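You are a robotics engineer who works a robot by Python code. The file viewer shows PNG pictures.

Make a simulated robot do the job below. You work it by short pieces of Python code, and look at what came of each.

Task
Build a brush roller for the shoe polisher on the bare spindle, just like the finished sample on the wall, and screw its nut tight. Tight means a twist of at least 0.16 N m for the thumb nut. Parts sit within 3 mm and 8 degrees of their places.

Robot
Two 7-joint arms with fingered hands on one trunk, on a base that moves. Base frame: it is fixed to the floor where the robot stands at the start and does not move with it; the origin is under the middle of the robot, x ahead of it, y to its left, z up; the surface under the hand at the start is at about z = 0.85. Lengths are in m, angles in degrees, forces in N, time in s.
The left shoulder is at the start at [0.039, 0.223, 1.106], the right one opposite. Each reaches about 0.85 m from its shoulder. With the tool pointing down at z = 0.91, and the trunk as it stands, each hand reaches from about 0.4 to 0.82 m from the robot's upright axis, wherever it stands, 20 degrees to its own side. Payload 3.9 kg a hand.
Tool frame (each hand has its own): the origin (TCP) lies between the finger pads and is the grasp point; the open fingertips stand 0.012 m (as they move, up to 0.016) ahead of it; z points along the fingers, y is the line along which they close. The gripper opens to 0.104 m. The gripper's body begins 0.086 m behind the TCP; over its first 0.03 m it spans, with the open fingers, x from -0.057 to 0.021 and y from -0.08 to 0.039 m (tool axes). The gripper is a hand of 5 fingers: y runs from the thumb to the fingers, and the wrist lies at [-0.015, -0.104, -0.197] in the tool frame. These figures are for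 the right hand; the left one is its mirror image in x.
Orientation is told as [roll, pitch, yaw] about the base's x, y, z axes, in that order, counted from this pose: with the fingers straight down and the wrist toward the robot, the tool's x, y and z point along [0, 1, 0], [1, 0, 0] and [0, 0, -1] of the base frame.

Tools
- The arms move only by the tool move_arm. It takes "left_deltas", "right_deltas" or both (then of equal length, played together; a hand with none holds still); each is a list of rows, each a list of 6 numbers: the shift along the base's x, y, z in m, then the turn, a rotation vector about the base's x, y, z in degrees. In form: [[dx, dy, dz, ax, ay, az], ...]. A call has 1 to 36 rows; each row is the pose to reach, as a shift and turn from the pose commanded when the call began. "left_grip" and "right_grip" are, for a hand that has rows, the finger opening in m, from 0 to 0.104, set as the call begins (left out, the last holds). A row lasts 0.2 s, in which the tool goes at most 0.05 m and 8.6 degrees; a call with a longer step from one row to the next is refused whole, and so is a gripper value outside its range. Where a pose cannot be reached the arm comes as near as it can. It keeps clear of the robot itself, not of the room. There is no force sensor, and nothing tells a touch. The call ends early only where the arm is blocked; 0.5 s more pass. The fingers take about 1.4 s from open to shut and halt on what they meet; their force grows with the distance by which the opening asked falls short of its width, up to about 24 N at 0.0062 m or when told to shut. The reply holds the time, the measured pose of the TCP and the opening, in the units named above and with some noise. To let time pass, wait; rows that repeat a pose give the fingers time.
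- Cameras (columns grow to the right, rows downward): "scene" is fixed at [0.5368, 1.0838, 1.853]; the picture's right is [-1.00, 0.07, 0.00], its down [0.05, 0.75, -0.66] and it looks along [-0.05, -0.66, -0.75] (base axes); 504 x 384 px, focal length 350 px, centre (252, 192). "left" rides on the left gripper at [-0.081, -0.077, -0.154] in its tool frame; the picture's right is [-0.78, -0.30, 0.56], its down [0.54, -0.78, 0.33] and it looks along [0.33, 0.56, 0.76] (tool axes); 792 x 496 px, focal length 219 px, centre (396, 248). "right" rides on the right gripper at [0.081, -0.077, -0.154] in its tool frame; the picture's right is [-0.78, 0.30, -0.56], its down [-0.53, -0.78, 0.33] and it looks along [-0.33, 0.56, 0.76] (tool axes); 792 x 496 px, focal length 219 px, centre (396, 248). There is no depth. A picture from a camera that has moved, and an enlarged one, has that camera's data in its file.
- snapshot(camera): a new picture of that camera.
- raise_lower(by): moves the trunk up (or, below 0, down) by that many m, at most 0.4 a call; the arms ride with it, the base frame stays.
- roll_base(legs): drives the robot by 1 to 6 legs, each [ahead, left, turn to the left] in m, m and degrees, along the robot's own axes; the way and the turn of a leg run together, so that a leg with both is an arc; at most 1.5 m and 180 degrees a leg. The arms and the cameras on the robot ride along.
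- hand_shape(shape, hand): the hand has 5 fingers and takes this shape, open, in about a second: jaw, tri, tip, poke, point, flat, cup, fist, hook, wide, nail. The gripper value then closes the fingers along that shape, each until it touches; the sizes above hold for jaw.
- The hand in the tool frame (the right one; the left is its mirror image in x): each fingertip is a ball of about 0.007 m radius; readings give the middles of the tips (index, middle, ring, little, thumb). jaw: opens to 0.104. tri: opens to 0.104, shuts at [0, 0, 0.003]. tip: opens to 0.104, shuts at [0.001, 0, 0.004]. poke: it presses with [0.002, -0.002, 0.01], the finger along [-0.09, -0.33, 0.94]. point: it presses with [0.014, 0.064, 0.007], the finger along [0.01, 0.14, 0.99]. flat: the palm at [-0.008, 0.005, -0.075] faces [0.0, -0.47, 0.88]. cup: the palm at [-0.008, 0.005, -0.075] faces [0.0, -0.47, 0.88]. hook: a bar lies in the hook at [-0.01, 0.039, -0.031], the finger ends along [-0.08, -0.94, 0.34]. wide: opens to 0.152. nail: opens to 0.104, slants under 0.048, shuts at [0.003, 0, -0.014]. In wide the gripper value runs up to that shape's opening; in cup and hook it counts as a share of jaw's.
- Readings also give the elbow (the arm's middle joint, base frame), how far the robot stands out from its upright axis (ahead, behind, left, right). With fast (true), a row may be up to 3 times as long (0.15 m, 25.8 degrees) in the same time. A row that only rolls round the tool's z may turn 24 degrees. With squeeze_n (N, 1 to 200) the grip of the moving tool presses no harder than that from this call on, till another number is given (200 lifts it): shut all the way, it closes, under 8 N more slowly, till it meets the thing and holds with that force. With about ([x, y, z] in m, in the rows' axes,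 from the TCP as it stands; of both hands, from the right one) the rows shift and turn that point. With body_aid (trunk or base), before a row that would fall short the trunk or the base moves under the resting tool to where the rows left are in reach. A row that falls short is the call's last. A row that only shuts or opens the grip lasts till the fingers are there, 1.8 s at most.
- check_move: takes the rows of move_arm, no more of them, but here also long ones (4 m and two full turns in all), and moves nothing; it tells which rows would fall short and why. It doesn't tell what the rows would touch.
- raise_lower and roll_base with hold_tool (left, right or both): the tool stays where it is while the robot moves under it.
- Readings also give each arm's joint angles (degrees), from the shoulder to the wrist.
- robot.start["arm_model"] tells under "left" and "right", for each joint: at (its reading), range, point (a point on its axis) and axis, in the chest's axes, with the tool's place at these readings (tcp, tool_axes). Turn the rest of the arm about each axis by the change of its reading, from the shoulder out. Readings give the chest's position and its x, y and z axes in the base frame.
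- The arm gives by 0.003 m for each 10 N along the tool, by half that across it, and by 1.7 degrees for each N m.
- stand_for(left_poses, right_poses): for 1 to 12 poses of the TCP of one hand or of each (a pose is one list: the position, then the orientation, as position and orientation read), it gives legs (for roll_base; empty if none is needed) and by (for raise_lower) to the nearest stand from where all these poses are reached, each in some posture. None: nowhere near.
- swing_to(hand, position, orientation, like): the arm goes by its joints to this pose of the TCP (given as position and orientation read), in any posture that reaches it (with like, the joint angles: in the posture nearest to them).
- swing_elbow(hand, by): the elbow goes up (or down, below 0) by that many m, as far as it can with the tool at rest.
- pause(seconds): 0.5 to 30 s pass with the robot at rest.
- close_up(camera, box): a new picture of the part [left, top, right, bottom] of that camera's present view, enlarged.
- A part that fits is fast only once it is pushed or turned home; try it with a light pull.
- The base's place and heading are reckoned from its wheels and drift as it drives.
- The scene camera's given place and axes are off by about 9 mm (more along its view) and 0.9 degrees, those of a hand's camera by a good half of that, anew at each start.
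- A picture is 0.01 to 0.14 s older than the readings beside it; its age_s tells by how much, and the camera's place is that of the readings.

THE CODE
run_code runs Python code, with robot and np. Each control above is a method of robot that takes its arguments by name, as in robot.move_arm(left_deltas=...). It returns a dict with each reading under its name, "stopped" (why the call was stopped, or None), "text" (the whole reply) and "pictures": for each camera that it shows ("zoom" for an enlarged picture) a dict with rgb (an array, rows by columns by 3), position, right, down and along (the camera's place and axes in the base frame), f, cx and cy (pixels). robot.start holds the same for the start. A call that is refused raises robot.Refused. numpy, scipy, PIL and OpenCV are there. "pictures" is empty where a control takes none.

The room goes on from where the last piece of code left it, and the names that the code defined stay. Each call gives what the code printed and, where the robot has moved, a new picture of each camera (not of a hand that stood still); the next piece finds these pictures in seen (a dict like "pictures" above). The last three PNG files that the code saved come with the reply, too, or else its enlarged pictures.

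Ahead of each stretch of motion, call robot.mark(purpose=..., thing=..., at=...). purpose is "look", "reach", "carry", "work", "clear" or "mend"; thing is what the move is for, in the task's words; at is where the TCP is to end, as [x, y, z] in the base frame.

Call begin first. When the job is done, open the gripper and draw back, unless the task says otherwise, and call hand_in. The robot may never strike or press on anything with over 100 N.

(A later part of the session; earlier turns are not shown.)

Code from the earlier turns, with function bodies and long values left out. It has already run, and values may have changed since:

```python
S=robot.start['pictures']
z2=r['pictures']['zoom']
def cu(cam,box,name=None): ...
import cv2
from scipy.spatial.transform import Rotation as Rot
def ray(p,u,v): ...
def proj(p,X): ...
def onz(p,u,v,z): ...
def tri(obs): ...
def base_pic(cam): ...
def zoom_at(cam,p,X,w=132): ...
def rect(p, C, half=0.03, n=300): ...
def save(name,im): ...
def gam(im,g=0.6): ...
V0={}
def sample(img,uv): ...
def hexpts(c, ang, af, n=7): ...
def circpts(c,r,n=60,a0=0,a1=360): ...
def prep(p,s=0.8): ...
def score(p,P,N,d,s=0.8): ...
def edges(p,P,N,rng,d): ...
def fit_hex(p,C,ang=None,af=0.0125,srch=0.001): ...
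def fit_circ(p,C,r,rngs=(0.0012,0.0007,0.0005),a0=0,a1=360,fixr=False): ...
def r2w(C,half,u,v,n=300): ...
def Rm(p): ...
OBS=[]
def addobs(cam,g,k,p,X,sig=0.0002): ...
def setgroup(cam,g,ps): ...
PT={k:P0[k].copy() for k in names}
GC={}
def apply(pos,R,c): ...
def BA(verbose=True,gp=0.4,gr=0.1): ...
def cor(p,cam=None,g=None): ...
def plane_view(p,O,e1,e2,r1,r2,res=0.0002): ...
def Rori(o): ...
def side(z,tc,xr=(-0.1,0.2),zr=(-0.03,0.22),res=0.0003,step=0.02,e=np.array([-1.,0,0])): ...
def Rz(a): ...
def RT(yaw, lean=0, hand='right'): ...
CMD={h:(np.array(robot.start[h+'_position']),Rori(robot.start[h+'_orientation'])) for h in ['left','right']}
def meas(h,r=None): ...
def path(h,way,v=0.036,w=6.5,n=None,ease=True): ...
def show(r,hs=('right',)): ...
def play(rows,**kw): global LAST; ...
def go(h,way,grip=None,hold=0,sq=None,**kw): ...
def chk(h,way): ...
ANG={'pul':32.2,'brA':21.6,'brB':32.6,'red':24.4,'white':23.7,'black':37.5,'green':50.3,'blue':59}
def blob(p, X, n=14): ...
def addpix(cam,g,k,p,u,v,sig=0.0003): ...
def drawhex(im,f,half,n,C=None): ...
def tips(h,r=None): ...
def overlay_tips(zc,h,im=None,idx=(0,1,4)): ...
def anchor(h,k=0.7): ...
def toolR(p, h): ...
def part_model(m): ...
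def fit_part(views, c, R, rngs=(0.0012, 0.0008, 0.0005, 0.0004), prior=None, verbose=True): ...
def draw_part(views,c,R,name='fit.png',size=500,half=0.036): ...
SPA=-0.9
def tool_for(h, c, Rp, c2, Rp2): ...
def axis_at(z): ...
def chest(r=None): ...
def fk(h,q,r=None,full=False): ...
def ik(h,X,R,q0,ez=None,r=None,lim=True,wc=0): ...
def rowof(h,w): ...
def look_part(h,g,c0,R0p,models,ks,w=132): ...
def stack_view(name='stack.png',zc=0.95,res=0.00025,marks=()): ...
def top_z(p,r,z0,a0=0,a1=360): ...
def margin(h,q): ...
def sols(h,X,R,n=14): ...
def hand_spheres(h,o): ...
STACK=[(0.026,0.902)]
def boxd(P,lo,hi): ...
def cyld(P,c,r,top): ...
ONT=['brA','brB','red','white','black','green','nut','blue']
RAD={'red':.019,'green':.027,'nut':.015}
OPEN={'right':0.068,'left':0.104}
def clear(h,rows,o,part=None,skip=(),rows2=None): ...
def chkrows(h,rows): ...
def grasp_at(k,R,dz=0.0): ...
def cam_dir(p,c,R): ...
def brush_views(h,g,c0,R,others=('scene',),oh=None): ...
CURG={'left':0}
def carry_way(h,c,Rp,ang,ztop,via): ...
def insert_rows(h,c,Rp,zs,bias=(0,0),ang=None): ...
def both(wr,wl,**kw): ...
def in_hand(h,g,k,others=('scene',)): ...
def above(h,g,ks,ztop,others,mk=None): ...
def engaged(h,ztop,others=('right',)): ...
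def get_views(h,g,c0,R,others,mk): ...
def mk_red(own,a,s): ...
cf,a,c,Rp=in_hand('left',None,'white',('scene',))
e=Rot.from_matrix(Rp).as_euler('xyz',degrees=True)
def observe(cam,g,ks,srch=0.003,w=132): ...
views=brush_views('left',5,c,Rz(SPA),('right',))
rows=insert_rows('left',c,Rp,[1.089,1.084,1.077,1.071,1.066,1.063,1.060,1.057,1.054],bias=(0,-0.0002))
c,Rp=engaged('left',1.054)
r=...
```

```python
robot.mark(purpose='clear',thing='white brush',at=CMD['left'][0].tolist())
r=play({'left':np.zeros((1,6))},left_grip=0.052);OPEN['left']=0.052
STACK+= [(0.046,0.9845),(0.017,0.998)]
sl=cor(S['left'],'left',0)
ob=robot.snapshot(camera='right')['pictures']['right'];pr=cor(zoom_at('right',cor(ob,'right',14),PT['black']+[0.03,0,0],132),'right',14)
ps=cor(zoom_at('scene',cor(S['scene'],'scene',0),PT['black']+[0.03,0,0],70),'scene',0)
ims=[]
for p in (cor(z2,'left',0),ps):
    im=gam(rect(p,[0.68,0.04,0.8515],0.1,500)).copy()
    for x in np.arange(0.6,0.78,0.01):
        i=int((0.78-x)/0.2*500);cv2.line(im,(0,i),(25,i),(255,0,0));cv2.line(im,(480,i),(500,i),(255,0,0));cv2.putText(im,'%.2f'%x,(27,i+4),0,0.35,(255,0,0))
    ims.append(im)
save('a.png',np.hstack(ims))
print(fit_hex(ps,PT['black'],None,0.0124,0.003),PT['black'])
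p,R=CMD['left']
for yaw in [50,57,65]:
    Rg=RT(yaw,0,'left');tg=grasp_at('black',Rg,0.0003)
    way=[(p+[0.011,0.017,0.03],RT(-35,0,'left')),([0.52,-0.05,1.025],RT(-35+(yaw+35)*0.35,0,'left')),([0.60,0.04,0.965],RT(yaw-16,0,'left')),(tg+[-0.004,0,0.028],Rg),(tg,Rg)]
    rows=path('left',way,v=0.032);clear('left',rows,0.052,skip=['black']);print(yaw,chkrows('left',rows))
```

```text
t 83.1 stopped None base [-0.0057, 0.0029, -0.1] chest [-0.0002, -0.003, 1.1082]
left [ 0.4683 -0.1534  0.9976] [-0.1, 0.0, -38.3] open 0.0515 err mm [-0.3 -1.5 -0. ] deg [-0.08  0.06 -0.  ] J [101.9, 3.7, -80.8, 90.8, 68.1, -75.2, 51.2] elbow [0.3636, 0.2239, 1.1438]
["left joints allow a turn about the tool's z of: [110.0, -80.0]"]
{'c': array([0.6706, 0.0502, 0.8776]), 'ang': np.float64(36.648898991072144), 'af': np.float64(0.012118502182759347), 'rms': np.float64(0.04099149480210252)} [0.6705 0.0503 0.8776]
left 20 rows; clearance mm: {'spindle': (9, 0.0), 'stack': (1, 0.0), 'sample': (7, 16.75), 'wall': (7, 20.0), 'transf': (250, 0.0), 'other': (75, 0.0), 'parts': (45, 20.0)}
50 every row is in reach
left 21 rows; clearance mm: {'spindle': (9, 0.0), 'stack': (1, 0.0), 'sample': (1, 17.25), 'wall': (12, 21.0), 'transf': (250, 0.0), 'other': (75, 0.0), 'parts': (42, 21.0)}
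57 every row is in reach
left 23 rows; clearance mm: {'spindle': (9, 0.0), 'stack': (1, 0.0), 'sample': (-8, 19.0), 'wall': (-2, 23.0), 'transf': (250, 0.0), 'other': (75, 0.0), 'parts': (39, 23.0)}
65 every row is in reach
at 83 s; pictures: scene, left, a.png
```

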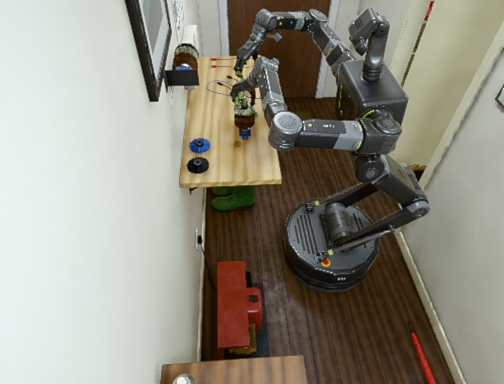

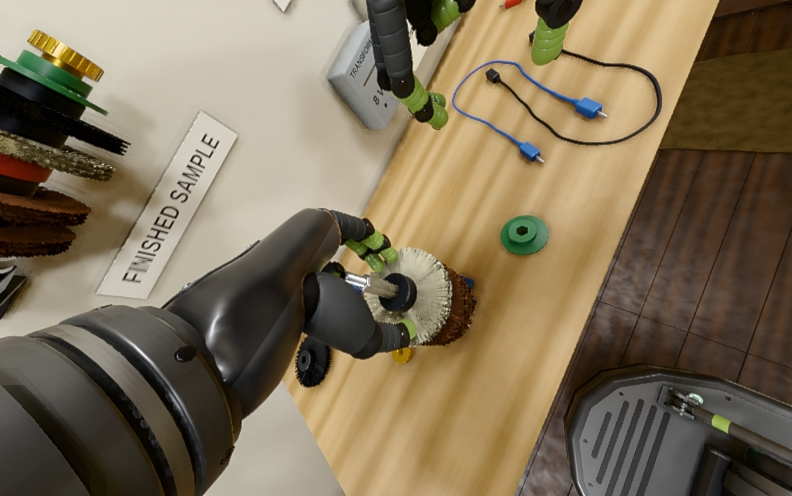

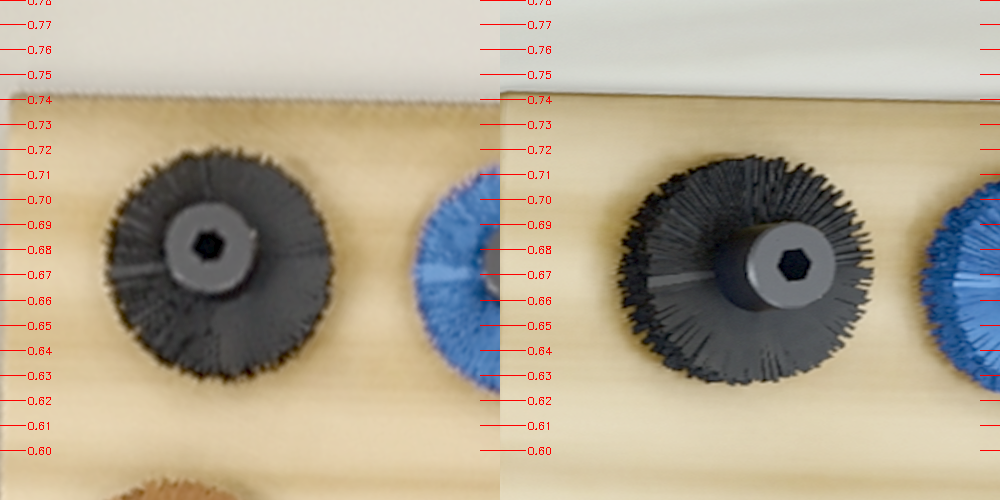

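```python
import inspect
_src=None
def clear(h,rows,o,part=None,skip=(),rows2=None):
    p0,Ra=CMD[h];s=hand_spheres(h,o);res={}
    oh='left' if h=='right' else 'right';so=hand_spheres(oh,OPEN[oh])
    rr=np.vstack([np.zeros(6),rows]);ts=np.arange(0,len(rr)-0.99,0.25)
    def at(rr,t): i=min(int(t),len(rr)-2);return rr[i]+(rr[i+1]-rr[i])*(t-i)
    for t in ts:
        w=at(rr,t);p=p0+w[:3];R=Rot.from_rotvec(w[3:],degrees=True).as_matrix()@Ra;P=p+s[:,:3]@R.T;r=s[:,3].copy()
        if part:
            a=np.radians(np.arange(0,360,20));ring=p+np.c_[np.cos(a)*part[0],np.sin(a)*part[0],np.full(len(a),-part[1])];P=np.vstack([P,ring]);r=np.r_[r,np.zeros(len(a))]
        po,Ro=CMD[oh]
        if rows2 is not None:
            w2=at(np.vstack([np.zeros(6),rows2]),t);po=po+w2[:3];Ro=Rot.from_rotvec(w2[3:],degrees=True).as_matrix()@Ro
        Po=po+so[:,:3]@Ro.T
        d={'spindle':cyld(P,PT['tip'],0.007,PT['tip'][2]),'stack':np.min([cyld(P,PT['tip'],a,b) for a,b in STACK+[(0.04,0.877)]],0),'sample':boxd(P,[.622,-.225,1.16],[.74,.01,1.27]),'wall':0.7395+0.0157*P[:,1]-P[:,0],
           'transf':boxd(P,[.68,-.9,.925],[.74,-.39,1.04]),'other':(np.linalg.norm(P[:,None]-Po[None],axis=2)-so[:,3]).min(1)}
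        ks=[k for k in ONT if k not in skip]
        if ks: d['parts']=np.min([cyld(P,PT[k],RAD.get(k,.045),PT[k][2]) for k in ks],0)
        for k,v in d.items():
            m=(v-r).min()
            if k not in res or m<res[k][0]: res[k]=(m,t)
    print(h,len(rows),'rows; clearance mm:',{k:(round(v[0]*1e3),float(v[1])) for k,v in res.items()})
Rg=RT(-48,0,'left');tg=grasp_at('black',Rg,0.0003)
way=[(p+[0.006,0.009,0.028],RT(-38.5,0,'left')),([0.51,-0.085,1.04],RT(-41,0,'left')),([0.615,0.03,0.965],RT(-46,0,'left')),(tg+[-0.003,0,0.026],Rg),(tg,Rg)]
rows=path('left',way,v=0.03);clear('left',rows,0.052,skip=['black']);s=chkrows('left',rows);print(s)
if s.startswith('every'):
    robot.mark(purpose='reach',thing='black brush',at=tg.tolist())
    r=play({'left':rows});print(tips('left'))
    z=cu('left',[322,215,462,355]);zc=cor(z,'left');save('a.png',overlay_tips(zc,'left'))
    f=fit_hex(zc,PT['black'],None,0.0124,0.003);print(f,(f['c']-PT['black'])*1e3)
    z=cu('scene',[175,115,245,180]);save('b.png',gam(z['rgb']))
```

```text
left 16 rows; clearance mm: {'spindle': (9, 0.0), 'stack': (1, 0.0), 'sample': (39, 7.5), 'wall': (9, 16.0), 'transf': (250, 0.0), 'other': (73, 1.0), 'parts': (36, 16.0)}
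every row is in reach
t 86.8 stopped None base [-0.0057, 0.0029, -0.1] chest [-0.0001, -0.0013, 1.1097]
left [0.6712 0.0499 0.8771] [-0.2, 0.4, -48.1] open 0.0515 err mm [ 0.1  0.2 -0.8] deg [ 0.16  0.42 -0.1 ] J [86.0, 16.7, -74.7, 54.3, 83.8, -58.7, -14.4] elbow [0.3518, 0.2988, 1.0604]
["left joints allow a turn about the tool's z of: [30.0, -110.0]"]
[[0.6877 0.0195 0.8731]
 [0.699  0.0311 0.8726]
 [0.686  0.0715 0.9327]
 [0.6934 0.0793 0.9398]
 [0.6481 0.0753 0.8744]]
{'c': array([0.6717, 0.051 , 0.8776]), 'ang': np.float64(37.24642318900106), 'af': np.float64(0.012553595024557308), 'rms': np.float64(0.012263113559617999)} [1.1552 0.6505 0.    ]
at 87 s; pictures: scene, left, a.png, b.png
```

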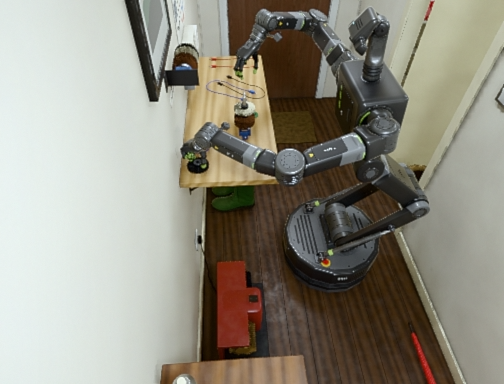

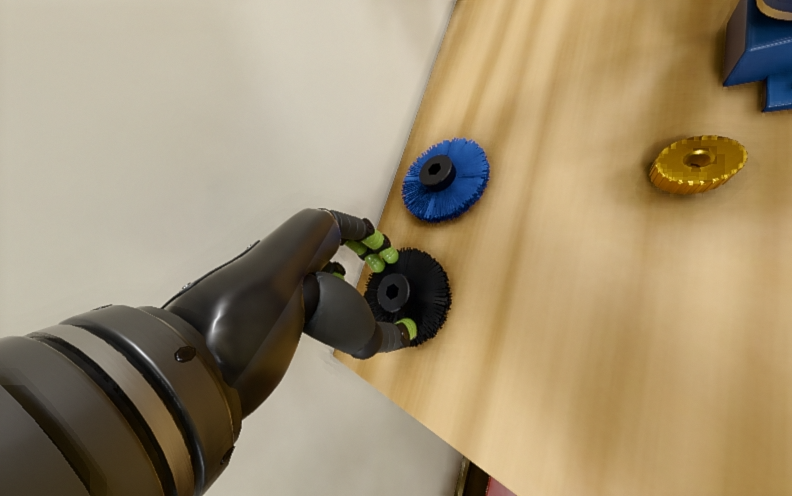

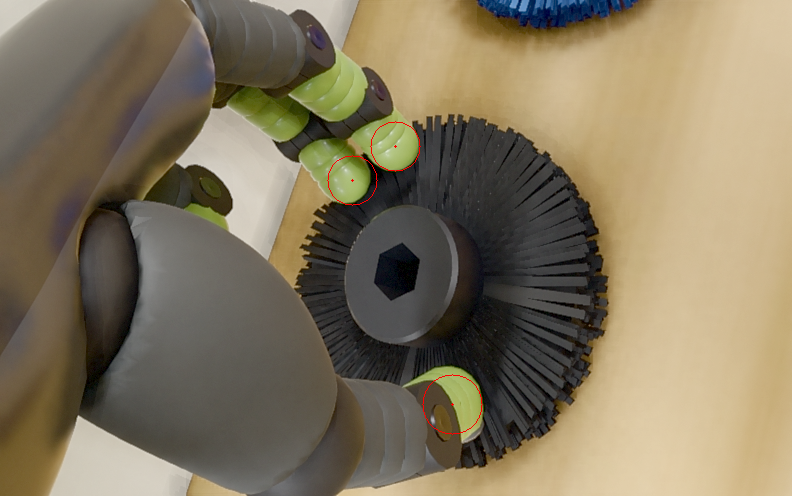

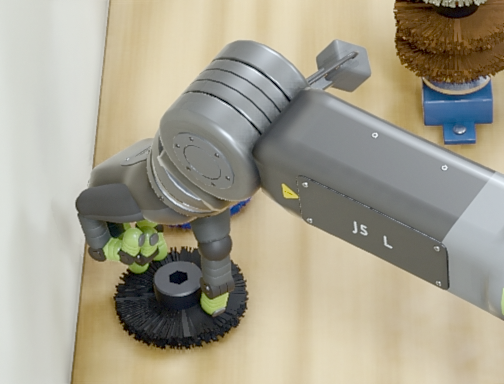

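```python
r=play({'left':np.zeros((1,6))},left_grip=0.0,squeeze_n=14);print(r['left_fingertips'],r['left_opening'])
cf,a,c,Rp=in_hand('left',None,'black',('scene',))
e=Rot.from_matrix(Rp).as_euler('xyz',degrees=True)
if 0.022<r['left_opening']<0.031 and abs(e[:2]).max()<3:
    c=(cf+c)/2;Rp=Rz(a)
    way=carry_way('left',c,Rp,SPA+60,1.092,[(c+[-0.005,0,0.03],0.02),([0.565,0.01,1.0],0.45),([0.492,-0.09,1.103],0.85)])
    rows=path('left',way,v=0.034);clear('left',rows,0.03,part=(0.046,0.028),skip=['black']);s=chkrows('left',rows);print(s)
```

```text
t 88.4 stopped None base [-0.0057, 0.0029, -0.1] chest [0.0, -0.0013, 1.1097]
left [0.6713 0.0497 0.8769] [-0.2, 0.4, -48.1] open 0.0266 err mm [ 0.2 -0.  -1. ] deg [ 0.16  0.42 -0.1 ] J [86.0, 16.7, -74.7, 54.3, 83.8, -58.8, -14.4] elbow [0.3518, 0.2988, 1.0604]
["left joints allow a turn about the tool's z of: [30.0, -110.0]"]
[[-0.0098, 0.0187, 0.0038], [0.0086, 0.0192, 0.0027], [0.0255, -0.0073, -0.0571], [0.0357, -0.0084, -0.0626], [0.0, -0.0228, 0.0032]] 0.0266
{'c': array([0.6716, 0.0511, 0.8776]), 'ang': np.float64(37.79235469388091), 'af': np.float64(0.012578788556322964), 'rms': np.float64(0.01449131696535698)}
c [0.6708 0.0511 0.8786] rpy [-0.19 -0.94 38.01] sd [0.08 0.03 0.1  0.66 0.51 0.76] med px 0.2
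left 15 rows; clearance mm: {'spindle': (18, 11.75), 'stack': (64, 8.5), 'sample': (36, 8.0), 'wall': (9, 0.0), 'transf': (269, 15.0), 'other': (66, 15.0), 'parts': (31, 0.0)}
every row is in reach
at 88 s; pictures: scene, left, fit.png
```

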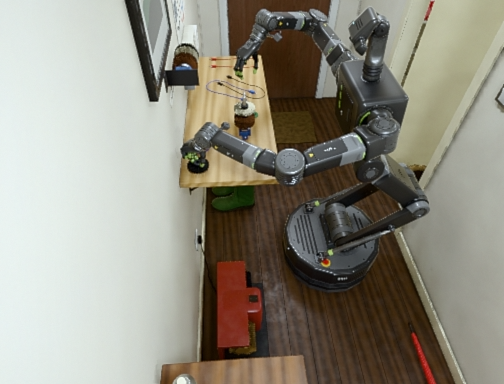

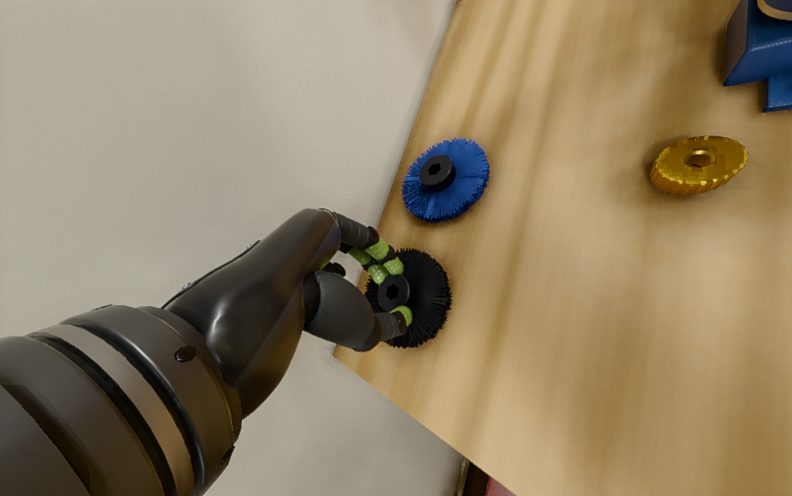

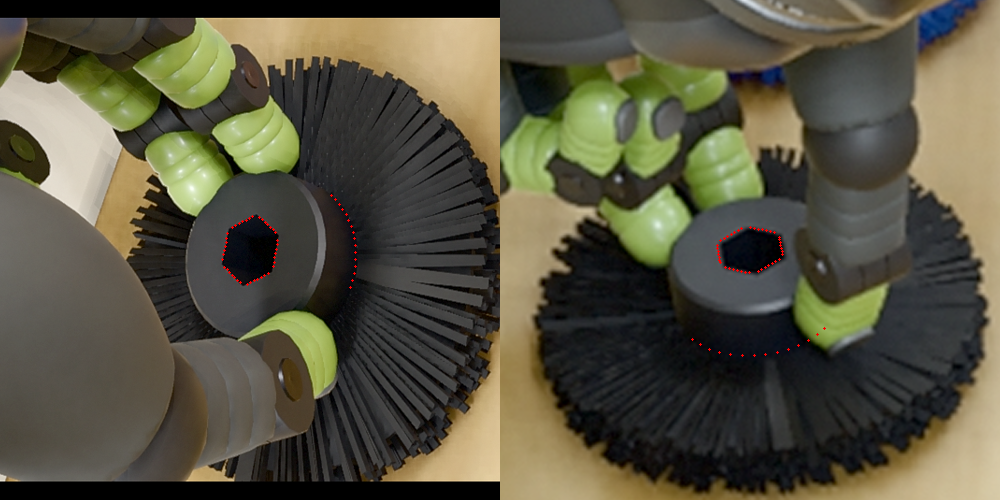

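```python
robot.mark(purpose='carry',thing='black brush',at=[0.469,-0.152,1.025])
r=play({'left':rows});print(r['left_fingertips']);ONT.remove('black')
observe('right',15,['green','blue']);CURG['right']=15
c,Rp,views=above('left',6,['green','blue'],1.092,('right',))
```

```text
t 91.9 stopped None base [-0.0057, 0.0029, -0.1] chest [0.0018, -0.003, 1.108]
left [ 0.4662 -0.1543  1.0917] [-0.3, 0.2, -27.1] open 0.026 err mm [-2.1 -0.6 -0.1] deg [-0.18  0.31 -0.41] J [114.2, -0.5, -77.1, 82.8, 75.6, -84.5, 58.1] elbow [0.349, 0.1996, 1.211]
["left joints allow a turn about the tool's z of: [100.0, -60.0]"]
[[-0.0098, 0.0187, 0.0038], [0.0086, 0.0192, 0.0027], [0.0246, -0.0044, -0.065], [0.0368, -0.0063, -0.0711], [0.0, -0.0228, 0.0032]]
green ok d mm [-0.1  0.   0. ] ang 50.1 af 12.38 rms 0.011
blue REJECT d mm [0.  0.9 0. ] ang 0.1 af 13.39 rms 0.080
green ok d mm [-0.5  0.1  0. ] ang 50.3 af 12.45 rms 0.008
blue REJECT d mm [-0.9 -1.6  0. ] ang 18.3 af 12.44 rms 0.076
[-0.0687 -0.0662  0.0517  0.0254 -0.0369 -0.0136] [ 0.468  -0.1524  1.0559]
{'c': array([ 0.4667, -0.1539,  1.092 ]), 'ang': np.float64(59.17537243277981), 'af': np.float64(0.012419099604078004), 'rms': np.float64(0.015049435570133496)}
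c [ 0.4665 -0.154   1.0922] rpy [-0.17  0.51 -0.81] sd [0.04 0.03 0.04 0.19 0.24 0.49] med px 0.12
off [-1.4141 -1.6565  0.2014]
at 92 s; pictures: scene, left, fit.png
```

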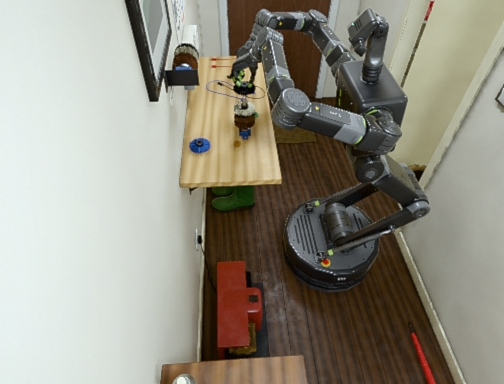

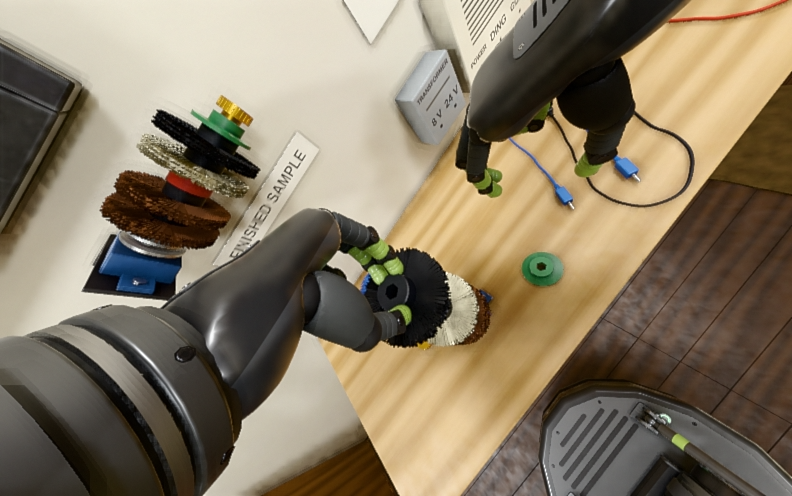

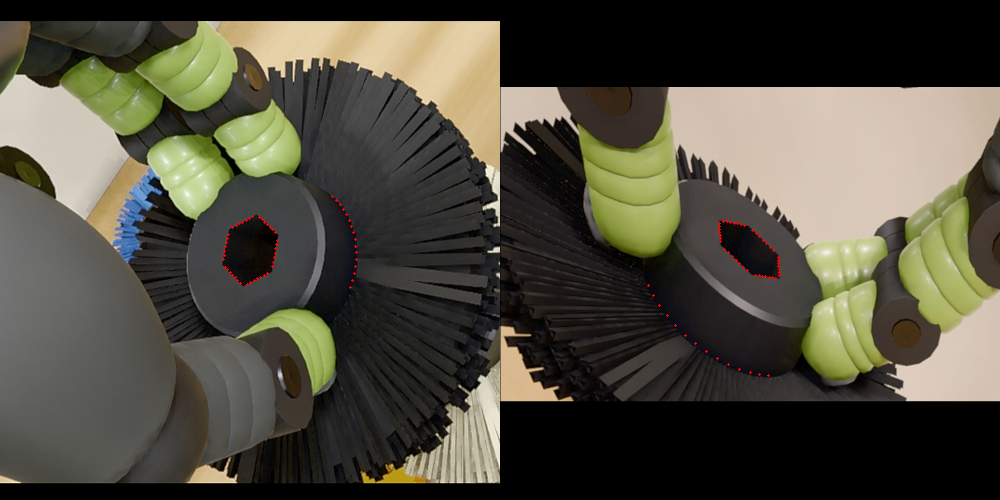

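```python
Rp=Rot.from_euler('xyz',[-0.1,0.3,-0.8],degrees=True).as_matrix()
rows=insert_rows('left',c,Rp,[1.089,1.084,1.077,1.071,1.066,1.063,1.060,1.057,1.054],bias=(-0.0008,-0.0006))
r=play({'left':rows});print(r['left_fingertips'])
c,Rp=engaged('left',1.054)
if abs(c[2]-1.054)<0.002:
    p,R=CMD['left'];r=go('left',[(p+[0,0,1.0243-c[2]],R)],v=0.009);print(r['left_fingertips'])
    ob=robot.snapshot(camera='right')['pictures']['right'];pr=cor(zoom_at('right',cor(ob,'right',15),axis_at(1.015),160),'right',15);save('a.png',gam(pr['rgb']))
    print(top_z(pr,0.0163,1.025,190,280))
```

```text
t 94.0 stopped None base [-0.0057, 0.0029, -0.1] chest [0.0018, -0.0028, 1.108]
left [ 0.4669 -0.1531  1.0541] [-0.2, -0.2, -27.1] open 0.0254 err mm [-2.  -0.4  0.5] deg [-0.36  0.21 -0.31] J [110.5, 0.6, -79.7, 86.9, 71.7, -82.4, 61.0] elbow [0.3569, 0.2073, 1.1897]
["left joints allow a turn about the tool's z of: [110.0, -60.0]"]
[[-0.0098, 0.0187, 0.0038], [0.0086, 0.0192, 0.0027], [0.0246, -0.0044, -0.065], [0.0368, -0.0063, -0.0711], [0.0, -0.0228, 0.0032]]
c [ 0.4679 -0.1528  1.0541] rpy [ 0.23 -0.38 -1.07] sd [0.07 0.04 0.07 0.35 0.52 0.92] med px 0.4
[-0.0584 -0.4692  0.069 ]
t 95.4 stopped None base [-0.0057, 0.0029, -0.1] chest [0.0019, -0.0029, 1.108]
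left [ 0.4675 -0.1532  1.0223] [-0.2, -0.2, -27.1] open 0.0254 err mm [-1.4 -0.5 -1.6] deg [-0.36  0.21 -0.31] J [107.6, 1.1, -81.7, 89.3, 68.7, -80.9, 63.0] elbow [0.3584, 0.2093, 1.1732]
["left joints allow a turn about the tool's z of: [110.0, -70.0]"]
[[-0.0098, 0.0187, 0.0038], [0.0086, 0.0192, 0.0027], [0.0246, -0.0044, -0.065], [0.0368, -0.0063, -0.0711], [0.0, -0.0228, 0.0032]]
(np.float64(1.0218646081227643), array([-0.156 ,  0.1635]), np.float64(0.016428123636849534))
at 95 s; pictures: scene, left, fit.png, a.png
```

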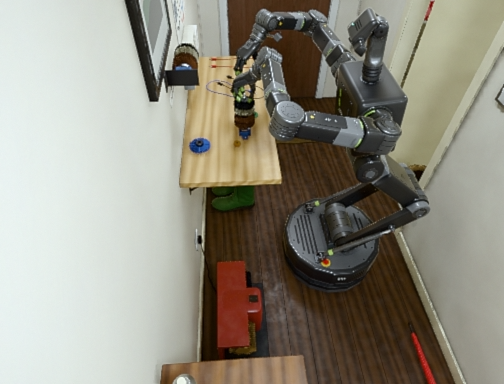

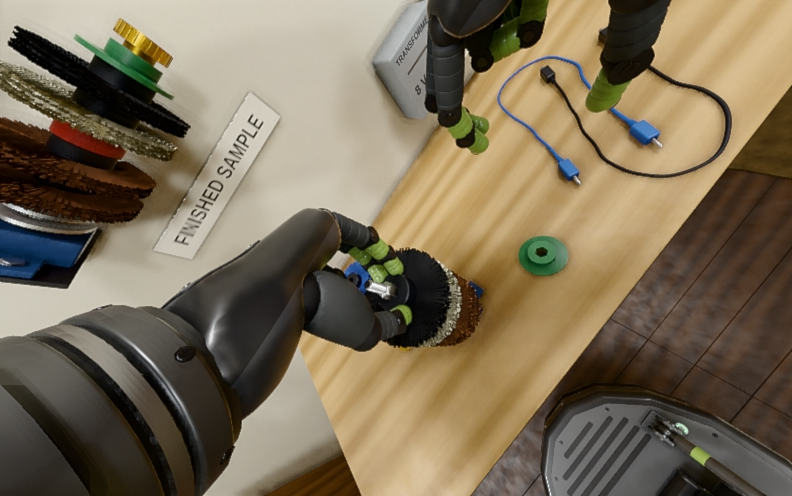

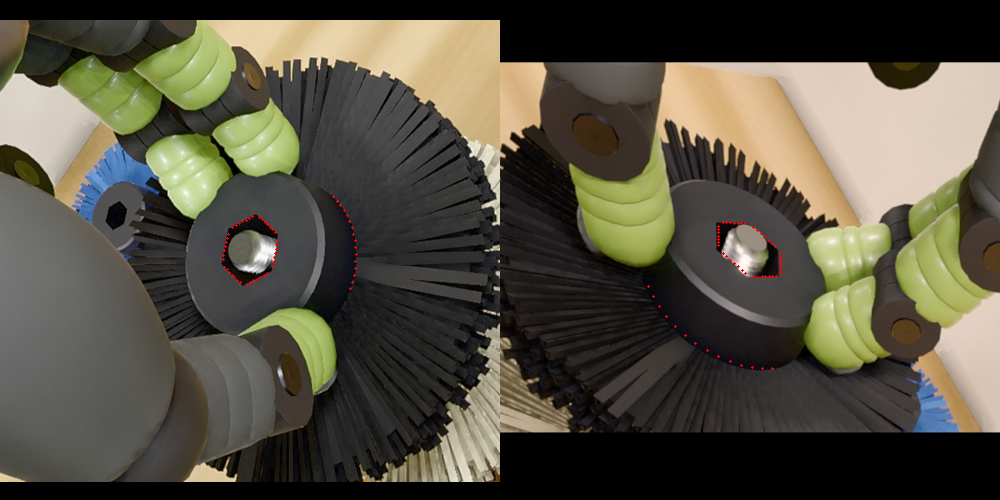

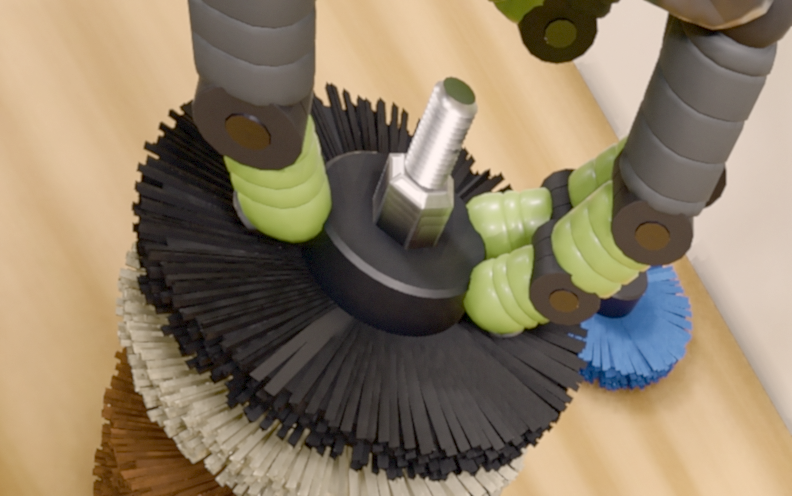

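```python
robot.mark(purpose='clear',thing='black brush',at=CMD['left'][0].tolist())
r=play({'left':np.zeros((1,6))},left_grip=0.048);OPEN['left']=0.048
STACK+= [(0.046,1.0105),(0.017,1.0235)]
ob=robot.snapshot(camera='right')['pictures']['right'];pr=cor(zoom_at('right',cor(ob,'right',15),axis_at(1.015),160),'right',15)
print(top_z(pr,0.0163,1.023,190,280))
pg=cor(zoom_at('right',cor(ob,'right',15),PT['green'],132),'right',15);print(fit_hex(pg,PT['green'],None,0.0124,0.003),PT['green'])
for dz in [0.010,0.011,0.012,0.013]: print(dz,fit_circ(cor(V0['green','left'],'left',0),PT['green']-[0,0,dz],0.027))
anchor('right',0.6)
p,R=CMD['left']
wl=[(p+[0.004,0.008,0.03],RT(-28,0,'left')),([0.497,-0.08,1.07],RT(-35,0,'left')),([0.53,0.012,1.04],RT(-45,0,'left'))]
RgR=RT(8);tgR=grasp_at('green',RgR,0.0003)
wr=[(tgR+[0.003,-0.008,0.08],RT(14)),(tgR+[0,0,0.028],RgR),(tgR,RgR)]
rr,rl=both(wr,wl,v=0.026)
clear('right',rr,0.05,rows2=rl,skip=['green']);clear('left',rl,0.048,rows2=rr)
s=robot.check_move(right_deltas=rr.tolist(),left_deltas=rl.tolist())['text'].split('\n')[0];print(s)
```

```text
t 97.1 stopped None base [-0.0057, 0.0029, -0.1] chest [0.0018, -0.0029, 1.108]
left [ 0.4679 -0.1534  1.0235] [-0.2, -0.2, -27.1] open 0.0477 err mm [-1.  -0.7 -0.4] deg [-0.36  0.21 -0.31] J [107.7, 1.1, -81.6, 89.3, 68.8, -80.9, 63.0] elbow [0.3584, 0.2093, 1.1732]
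["left joints allow a turn about the tool's z of: [110.0, -70.0]"]
(np.float64(1.021565277830565), array([-0.114 ,  0.1195]), np.float64(0.02745054408752523))
{'c': array([ 0.4217, -0.2787,  0.8668]), 'ang': np.float64(50.25030882221217), 'af': np.float64(0.01239076216483149), 'rms': np.float64(0.01309861770721251)} [ 0.4216 -0.2787  0.8668]
0.01 {'c': array([ 0.4216, -0.2781,  0.8568]), 'r': np.float64(0.026887019396889113), 'rms': np.float64(0.02322659380007103)}
0.011 {'c': array([ 0.4216, -0.2784,  0.8558]), 'r': np.float64(0.026932007541545556), 'rms': np.float64(0.023267329580750312)}
0.012 {'c': array([ 0.4216, -0.2787,  0.8548]), 'r': np.float64(0.02697699228203286), 'rms': np.float64(0.02331730721106185)}
0.013 {'c': array([ 0.4216, -0.279 ,  0.8538]), 'r': np.float64(0.02702198220424782), 'rms': np.float64(0.023353911271327264)}
right 10 rows; clearance mm: {'spindle': (92, 8.0), 'stack': (53, 8.0), 'sample': (155, 0.0), 'wall': (230, 0.0), 'transf': (198, 0.0), 'other': (50, 1.0), 'parts': (175, 10.0)}
left 10 rows; clearance mm: {'spindle': (9, 0.0), 'stack': (1, 0.0), 'sample': (42, 8.75), 'wall': (150, 10.0), 'transf': (253, 0.0), 'other': (50, 1.0), 'parts': (163, 0.0)}
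every row is in reach
at 97 s; pictures: scene, left, 390_zoom.png, 391_zoom.png
```

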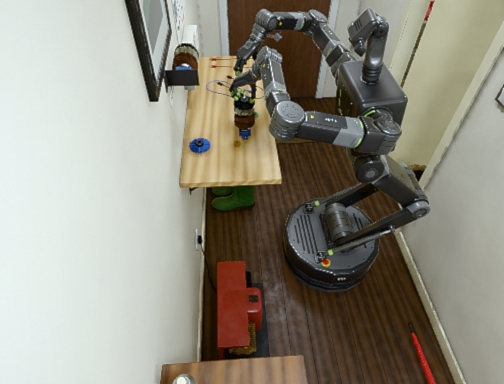

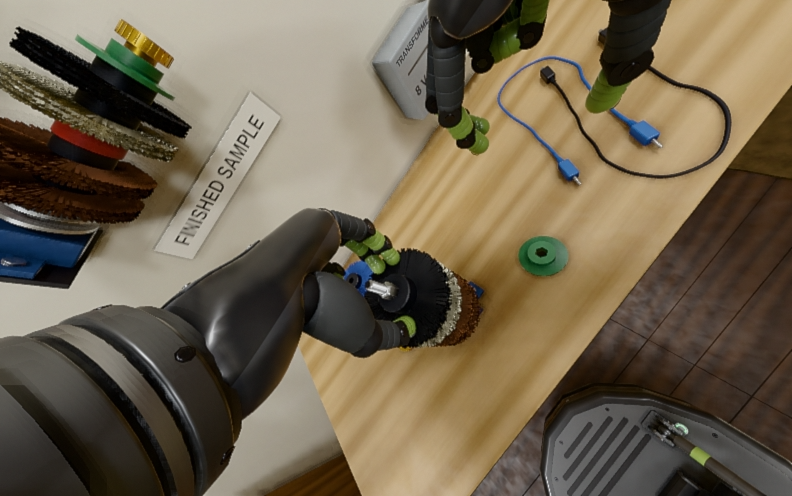

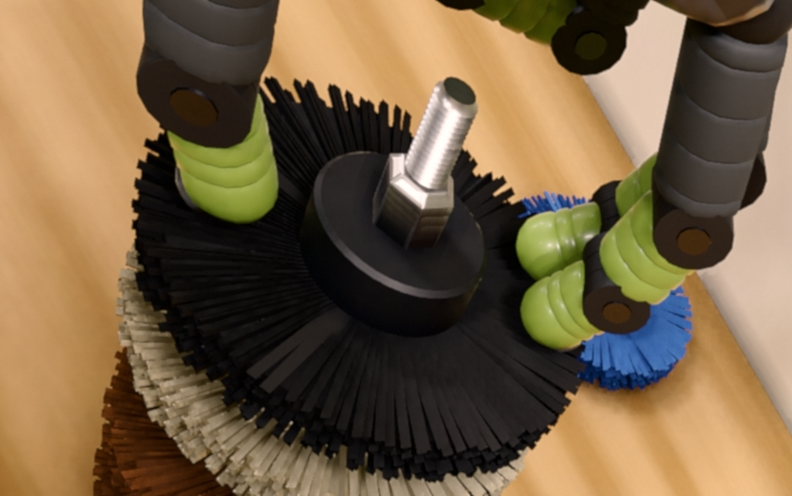

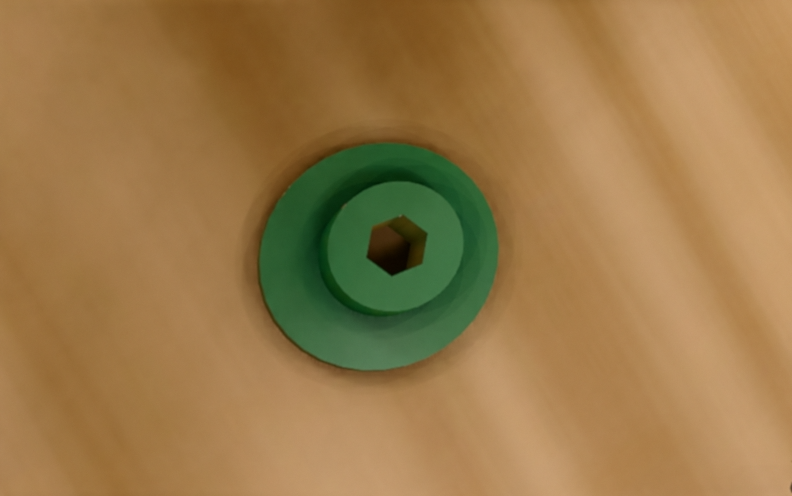

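```python
robot.mark(purpose='reach',thing='green flange',at=tgR.tolist())
r=play({'right':rr,'left':rl},right_grip=0.05);OPEN['right']=0.05;print(tips('right'))
z=cu('right',[330,215,470,355]);zc=cor(z,'right');save('a.png',overlay_tips(zc,'right'))
f=fit_hex(zc,PT['green'],None,0.0124,0.003);print(f,(f['c']-PT['green'])*1e3)
```

```text
t 99.6 stopped None base [-0.0057, 0.0029, -0.1] chest [0.0009, -0.0018, 1.1076]
right [ 0.4218 -0.2796  0.8672] [0.1, 0.2, 7.9] open 0.0497 err mm [-0.6 -1.   0.1] deg [ 0.07  0.21 -0.1 ] J [-49.2, 107.2, 42.0, 131.5, -126.2, 51.2, -116.4] elbow [0.1371, -0.5314, 1.1578]
left [0.5296 0.0113 1.04  ] [-0.1, 0.1, -44.8] open 0.0477 err mm [-0.4 -0.7  0. ] deg [-0.    0.14  0.2 ] J [101.4, 26.9, -73.6, 92.9, 82.3, -74.2, 22.5] elbow [0.339, 0.3534, 1.1405]
["left joints allow a turn about the tool's z of: [100.0, -150.0]", "right joints allow a turn about the tool's z of: [320.0, -30.0]"]
[[ 0.4523 -0.2675  0.8625]
 [ 0.4545 -0.2833  0.8626]
 [ 0.4175 -0.3053  0.9231]
 [ 0.4185 -0.3158  0.9293]
 [ 0.3895 -0.2844  0.8644]]
{'c': array([ 0.4214, -0.2781,  0.8668]), 'ang': np.float64(50.36282589532742), 'af': np.float64(0.012381091586769746), 'rms': np.float64(0.019364113850671858)} [-0.1976  0.6689  0.    ]
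at 100 s; pictures: scene, right, left, a.png
```

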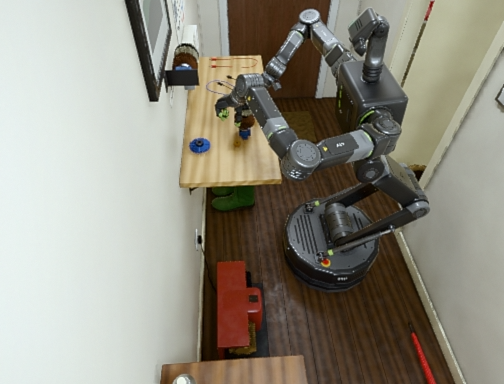

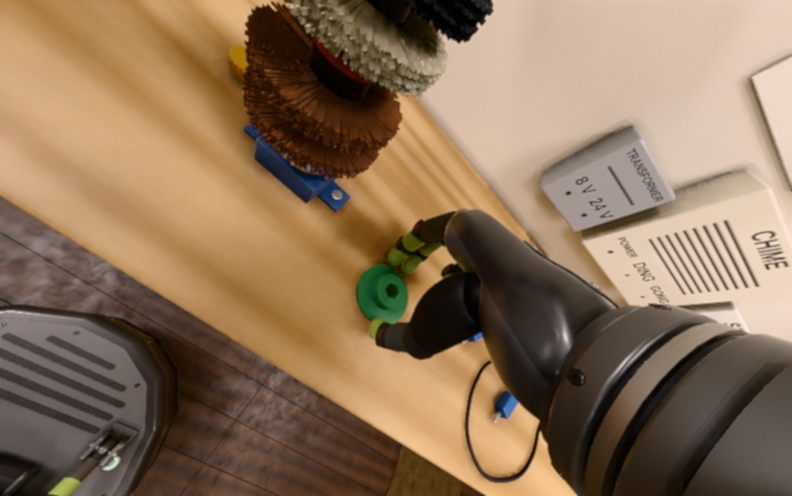

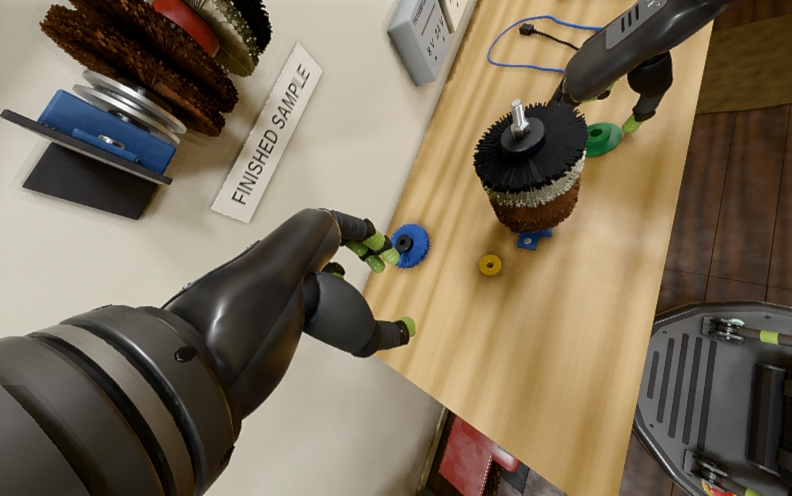

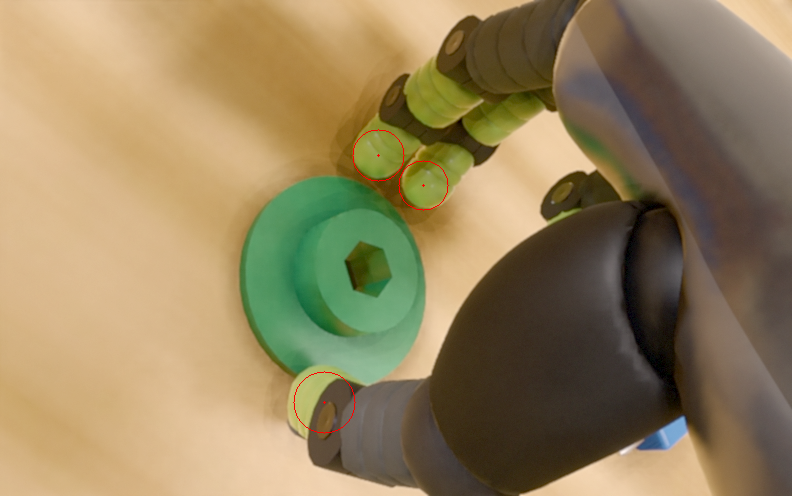

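```python
r=play({'right':np.zeros((1,6))},right_grip=0.0,squeeze_n=14);print(r['right_fingertips'],r['right_opening'])
observe('left',7,['blue','green']);CURG['left']=7
def mk_green(own,a,s):
    if own: return [('hex',),('c',0.027,0.012,a-75,a+40,24) if s>0 else ('c',0.027,0.012,a-40,a+75,24),('c',0.015,0,a+130,a+220,10)]
    return [('hex',),('c',0.027,0.012,a-70,a+70,24)]
tcp,Rt=meas('right');c0=tcp+Rt@np.array([0.0,-0.0015,0]);c0[2]=PT['green'][2]
views=get_views('right',None,c0,Rz(50),(),mk_green)
f=fit_hex(views[0][0],c0,None,0.0124,0.003);print(f)
c,Rp=fit_part(views,f['c'],Rz(f['ang']));draw_part(views,c,Rp,half=0.04)
```

```text
t 102.0 stopped None base [-0.0057, 0.0029, -0.1] chest [0.0008, -0.0018, 1.1076]
right [ 0.4221 -0.2796  0.8674] [0.1, 0.1, 7.9] open 0.0206 err mm [-0.3 -1.   0.3] deg [ 0.09  0.11 -0.1 ] J [-49.2, 107.2, 42.1, 131.5, -126.2, 51.2, -116.3] elbow [0.1371, -0.5314, 1.1578]
["right joints allow a turn about the tool's z of: [320.0, -30.0]"]
[[0.0105, 0.0159, 0.006], [-0.0076, 0.0162, 0.004], [-0.0235, -0.0074, -0.0633], [-0.0362, -0.0078, -0.0679], [-0.0011, -0.0221, 0.003]] 0.0206
blue ok d mm [-1.   0.1  0. ] ang 58.9 af 12.38 rms 0.016
green REJECT d mm [-1.2 -0.4  0. ] ang 54.3 af 12.50 rms 0.014
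{'c': array([ 0.4209, -0.2784,  0.8668]), 'ang': np.float64(54.7048723765879), 'af': np.float64(0.012490406468119395), 'rms': np.float64(0.016836431208297205)}
c [ 0.4207 -0.2782  0.8672] rpy [-0.09  0.17 54.68] sd [0.1  0.09 0.2  0.37 0.5  0.66] med px 0.12
at 102 s; pictures: scene, right, fit.png
```

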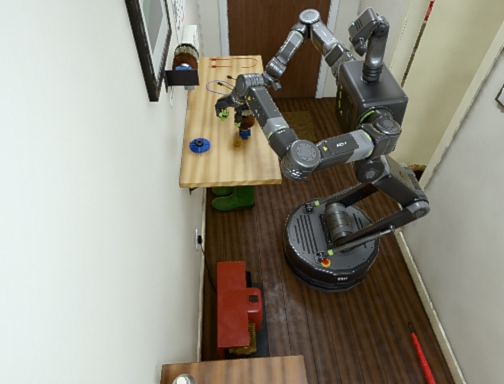

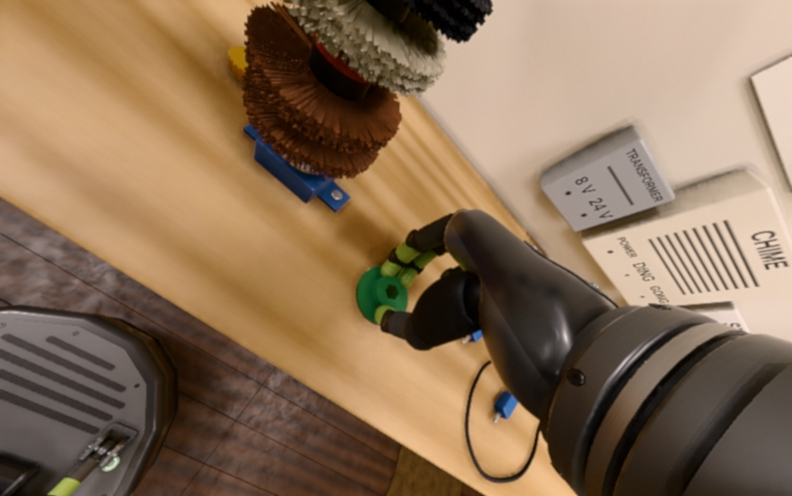

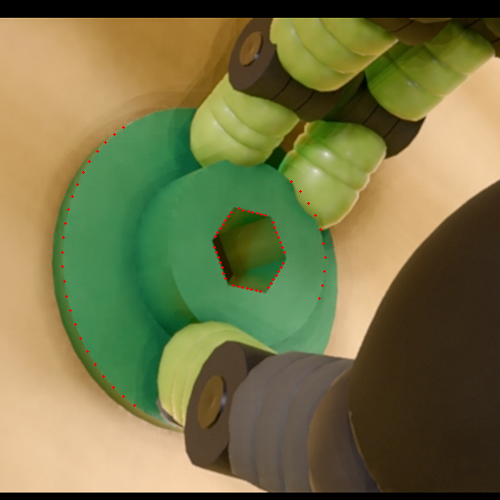

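```python
c=np.array([0.4208,-0.2783,0.867]);Rp=Rz(54.7)
way=carry_way('right',c,Rp,SPA+60,1.079,[(c+[0,0,0.04],0.04),([0.428,-0.262,1.02],0.5),([0.45,-0.205,1.092],0.85)])
rows=path('right',way,v=0.034);clear('right',rows,0.025,part=(0.028,0.016),skip=['green']);s=chkrows('right',rows);print(s)
if s.startswith('every'):
    robot.mark(purpose='carry',thing='green flange',at=[0.469,-0.152,1.039])
    r=play({'right':rows});print(r['right_fingertips']);ONT.remove('green')
    observe('right',16,['blue']);observe('left',8,['blue']);CURG['left']=8;BA(False);print(GC['left',8],GC['right',16],PT['tip'])
    c0=axis_at(1.079);views=get_views('right',16,c0,Rz(SPA),('left',),mk_green)
    f=fit_hex(views[0][0],c0,None,0.0124,0.003);print(f)
    c,Rp=fit_part(views,f['c'],Rz((f['ang']+30)%60-30),rngs=(0.002,0.0012,0.0008,0.0005));print('off',(c-c0)*1e3);draw_part(views,c,Rp,half=0.04)
    im=rect(views[1][0],PT['tip'],0.015,400).copy();cv2.circle(im,(200,200),40,(255,0,0),1);save('a.png',im)
```

```text
right 12 rows; clearance mm: {'spindle': (15, 12.0), 'stack': (36, 6.5), 'sample': (93, 11.0), 'wall': (203, 12.0), 'transf': (221, 1.25), 'other': (70, 12.0), 'parts': (176, 0.0)}
every row is in reach
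t 104.8 stopped None base [-0.0057, 0.0029, -0.1] chest [0.0013, -0.0014, 1.1076]
right [ 0.4694 -0.1521  1.0782] [0.1, 0.3, 12.3] open 0.0197 err mm [-0.2  0.5 -0.9] deg [ 0.03  0.31 -0.1 ] J [-31.9, 136.1, 59.2, 114.6, -83.9, 61.1, -124.4] elbow [0.1971, -0.4361, 1.2953]
["right joints allow a turn about the tool's z of: [50.0, -30.0]"]
[[0.0082, 0.0168, 0.005], [-0.0085, 0.0157, 0.0042], [-0.025, -0.0045, -0.066], [-0.0369, -0.0044, -0.0711], [0.0006, -0.0217, 0.0026]]
blue ok d mm [-1.  -0.9  0. ] ang 58.8 af 12.11 rms 0.023
blue ok d mm [1.  0.7 0. ] ang 59.0 af 12.43 rms 0.022
[ 0.2259 -0.0864 -0.0091  0.0392  0.102   0.0011] [-0.0093 -0.2096 -0.0397  0.1055 -0.0075  0.0179] [ 0.468  -0.1524  1.0559]
{'c': array([ 0.4669, -0.1523,  1.079 ]), 'ang': np.float64(55.572779228995714), 'af': np.float64(0.01244502172538263), 'rms': np.float64(0.051856381717859446)}
c [ 0.4671 -0.1524  1.0788] rpy [-2.42  0.77 -5.53] sd [0.05 0.04 0.04 0.19 0.52 0.66] med px 0.25
off [-0.8909  0.0046 -0.2373]
at 105 s; pictures: scene, right, fit.png, a.png
```

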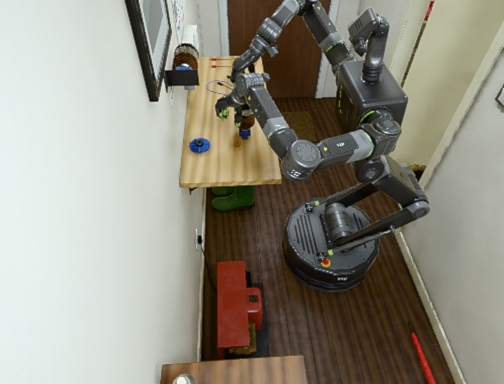

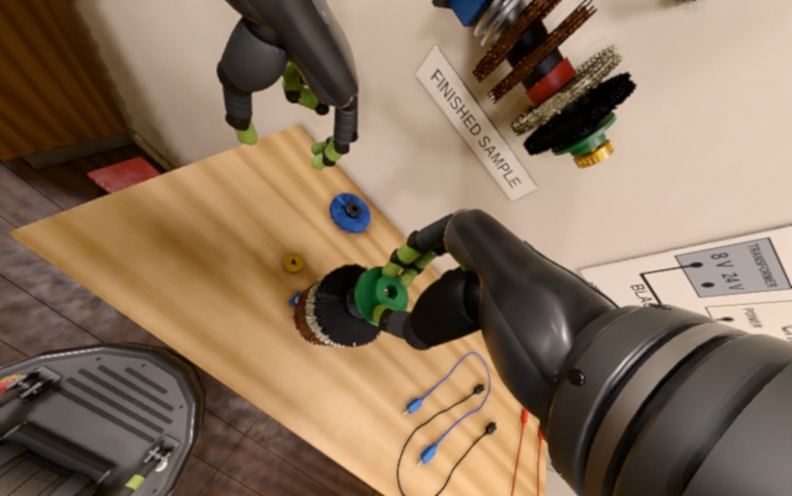

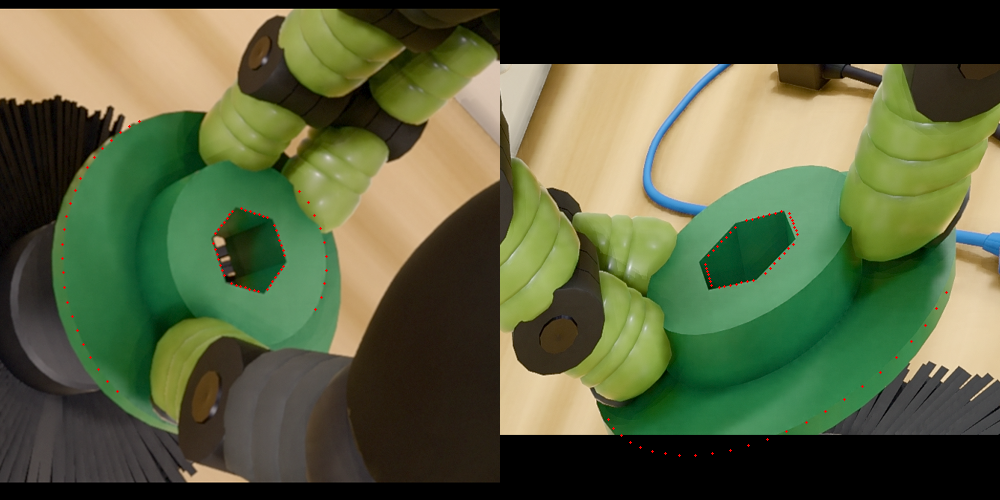

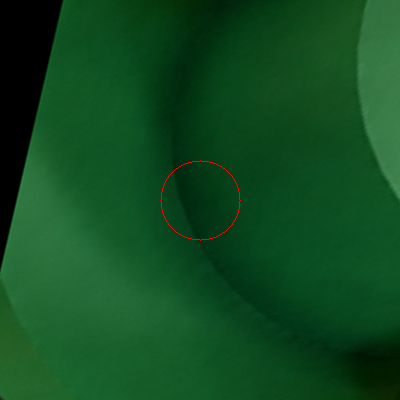

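```python
ob=robot.snapshot(camera='left')['pictures']['left'];vl=cor(zoom_at('left',cor(ob,'left',8),c-[0,0,0.008],200),'left',8)
a1=cam_dir(views[0][0],c,Rp);a2=cam_dir(vl,c,Rp)
m1=[('hex',),('c',0.027,0.015,a1-50,a1+30,24),('c',0.015,0,a1+120,a1+180,10),('c',0.015,0,a1-60,a1+20,12)]
m2=[('hex',),('c',0.027,0.015,a2-50,a2+60,24),('c',0.015,0,a2-50,a2+50,14),('c',0.015,0,a2+150,a2+230,12)]
R1=Rz(-4.5)
c1,R1=fit_part([(views[0][0],m1)],c,R1);f2=fit_hex(vl,c,None,0.0124,0.002);print(f2)
c2,R2=fit_part([(vl,m2)],f2['c'],Rz(-4.5))
draw_part([(views[0][0],m1)],c1,R1,'a.png',600,0.036);draw_part([(vl,m2)],c2,R2,'b.png',600,0.042)
print((c1-axis_at(1.079))*1e3,(c2-axis_at(1.079))*1e3)
```

```text
c [ 0.4663 -0.1519  1.0801] rpy [-1.37  0.97 -5.1 ] sd [0.09 0.06 0.16 0.36 0.37 0.65] med px 0.14
{'c': array([ 0.4677, -0.1525,  1.0788]), 'ang': np.float64(56.071442698327914), 'af': np.float64(0.012777438944384758), 'rms': np.float64(0.07725810586309814)}
c [ 0.4666 -0.1493  1.0812] rpy [-1.18  0.24 -4.89] sd [0.14 0.4  0.31 0.2  0.31 0.68] med px 0.19
[-1.7197  0.5483  1.0807] [-1.3472  3.1381  2.1695]
at 105 s; pictures: a.png, b.png
```

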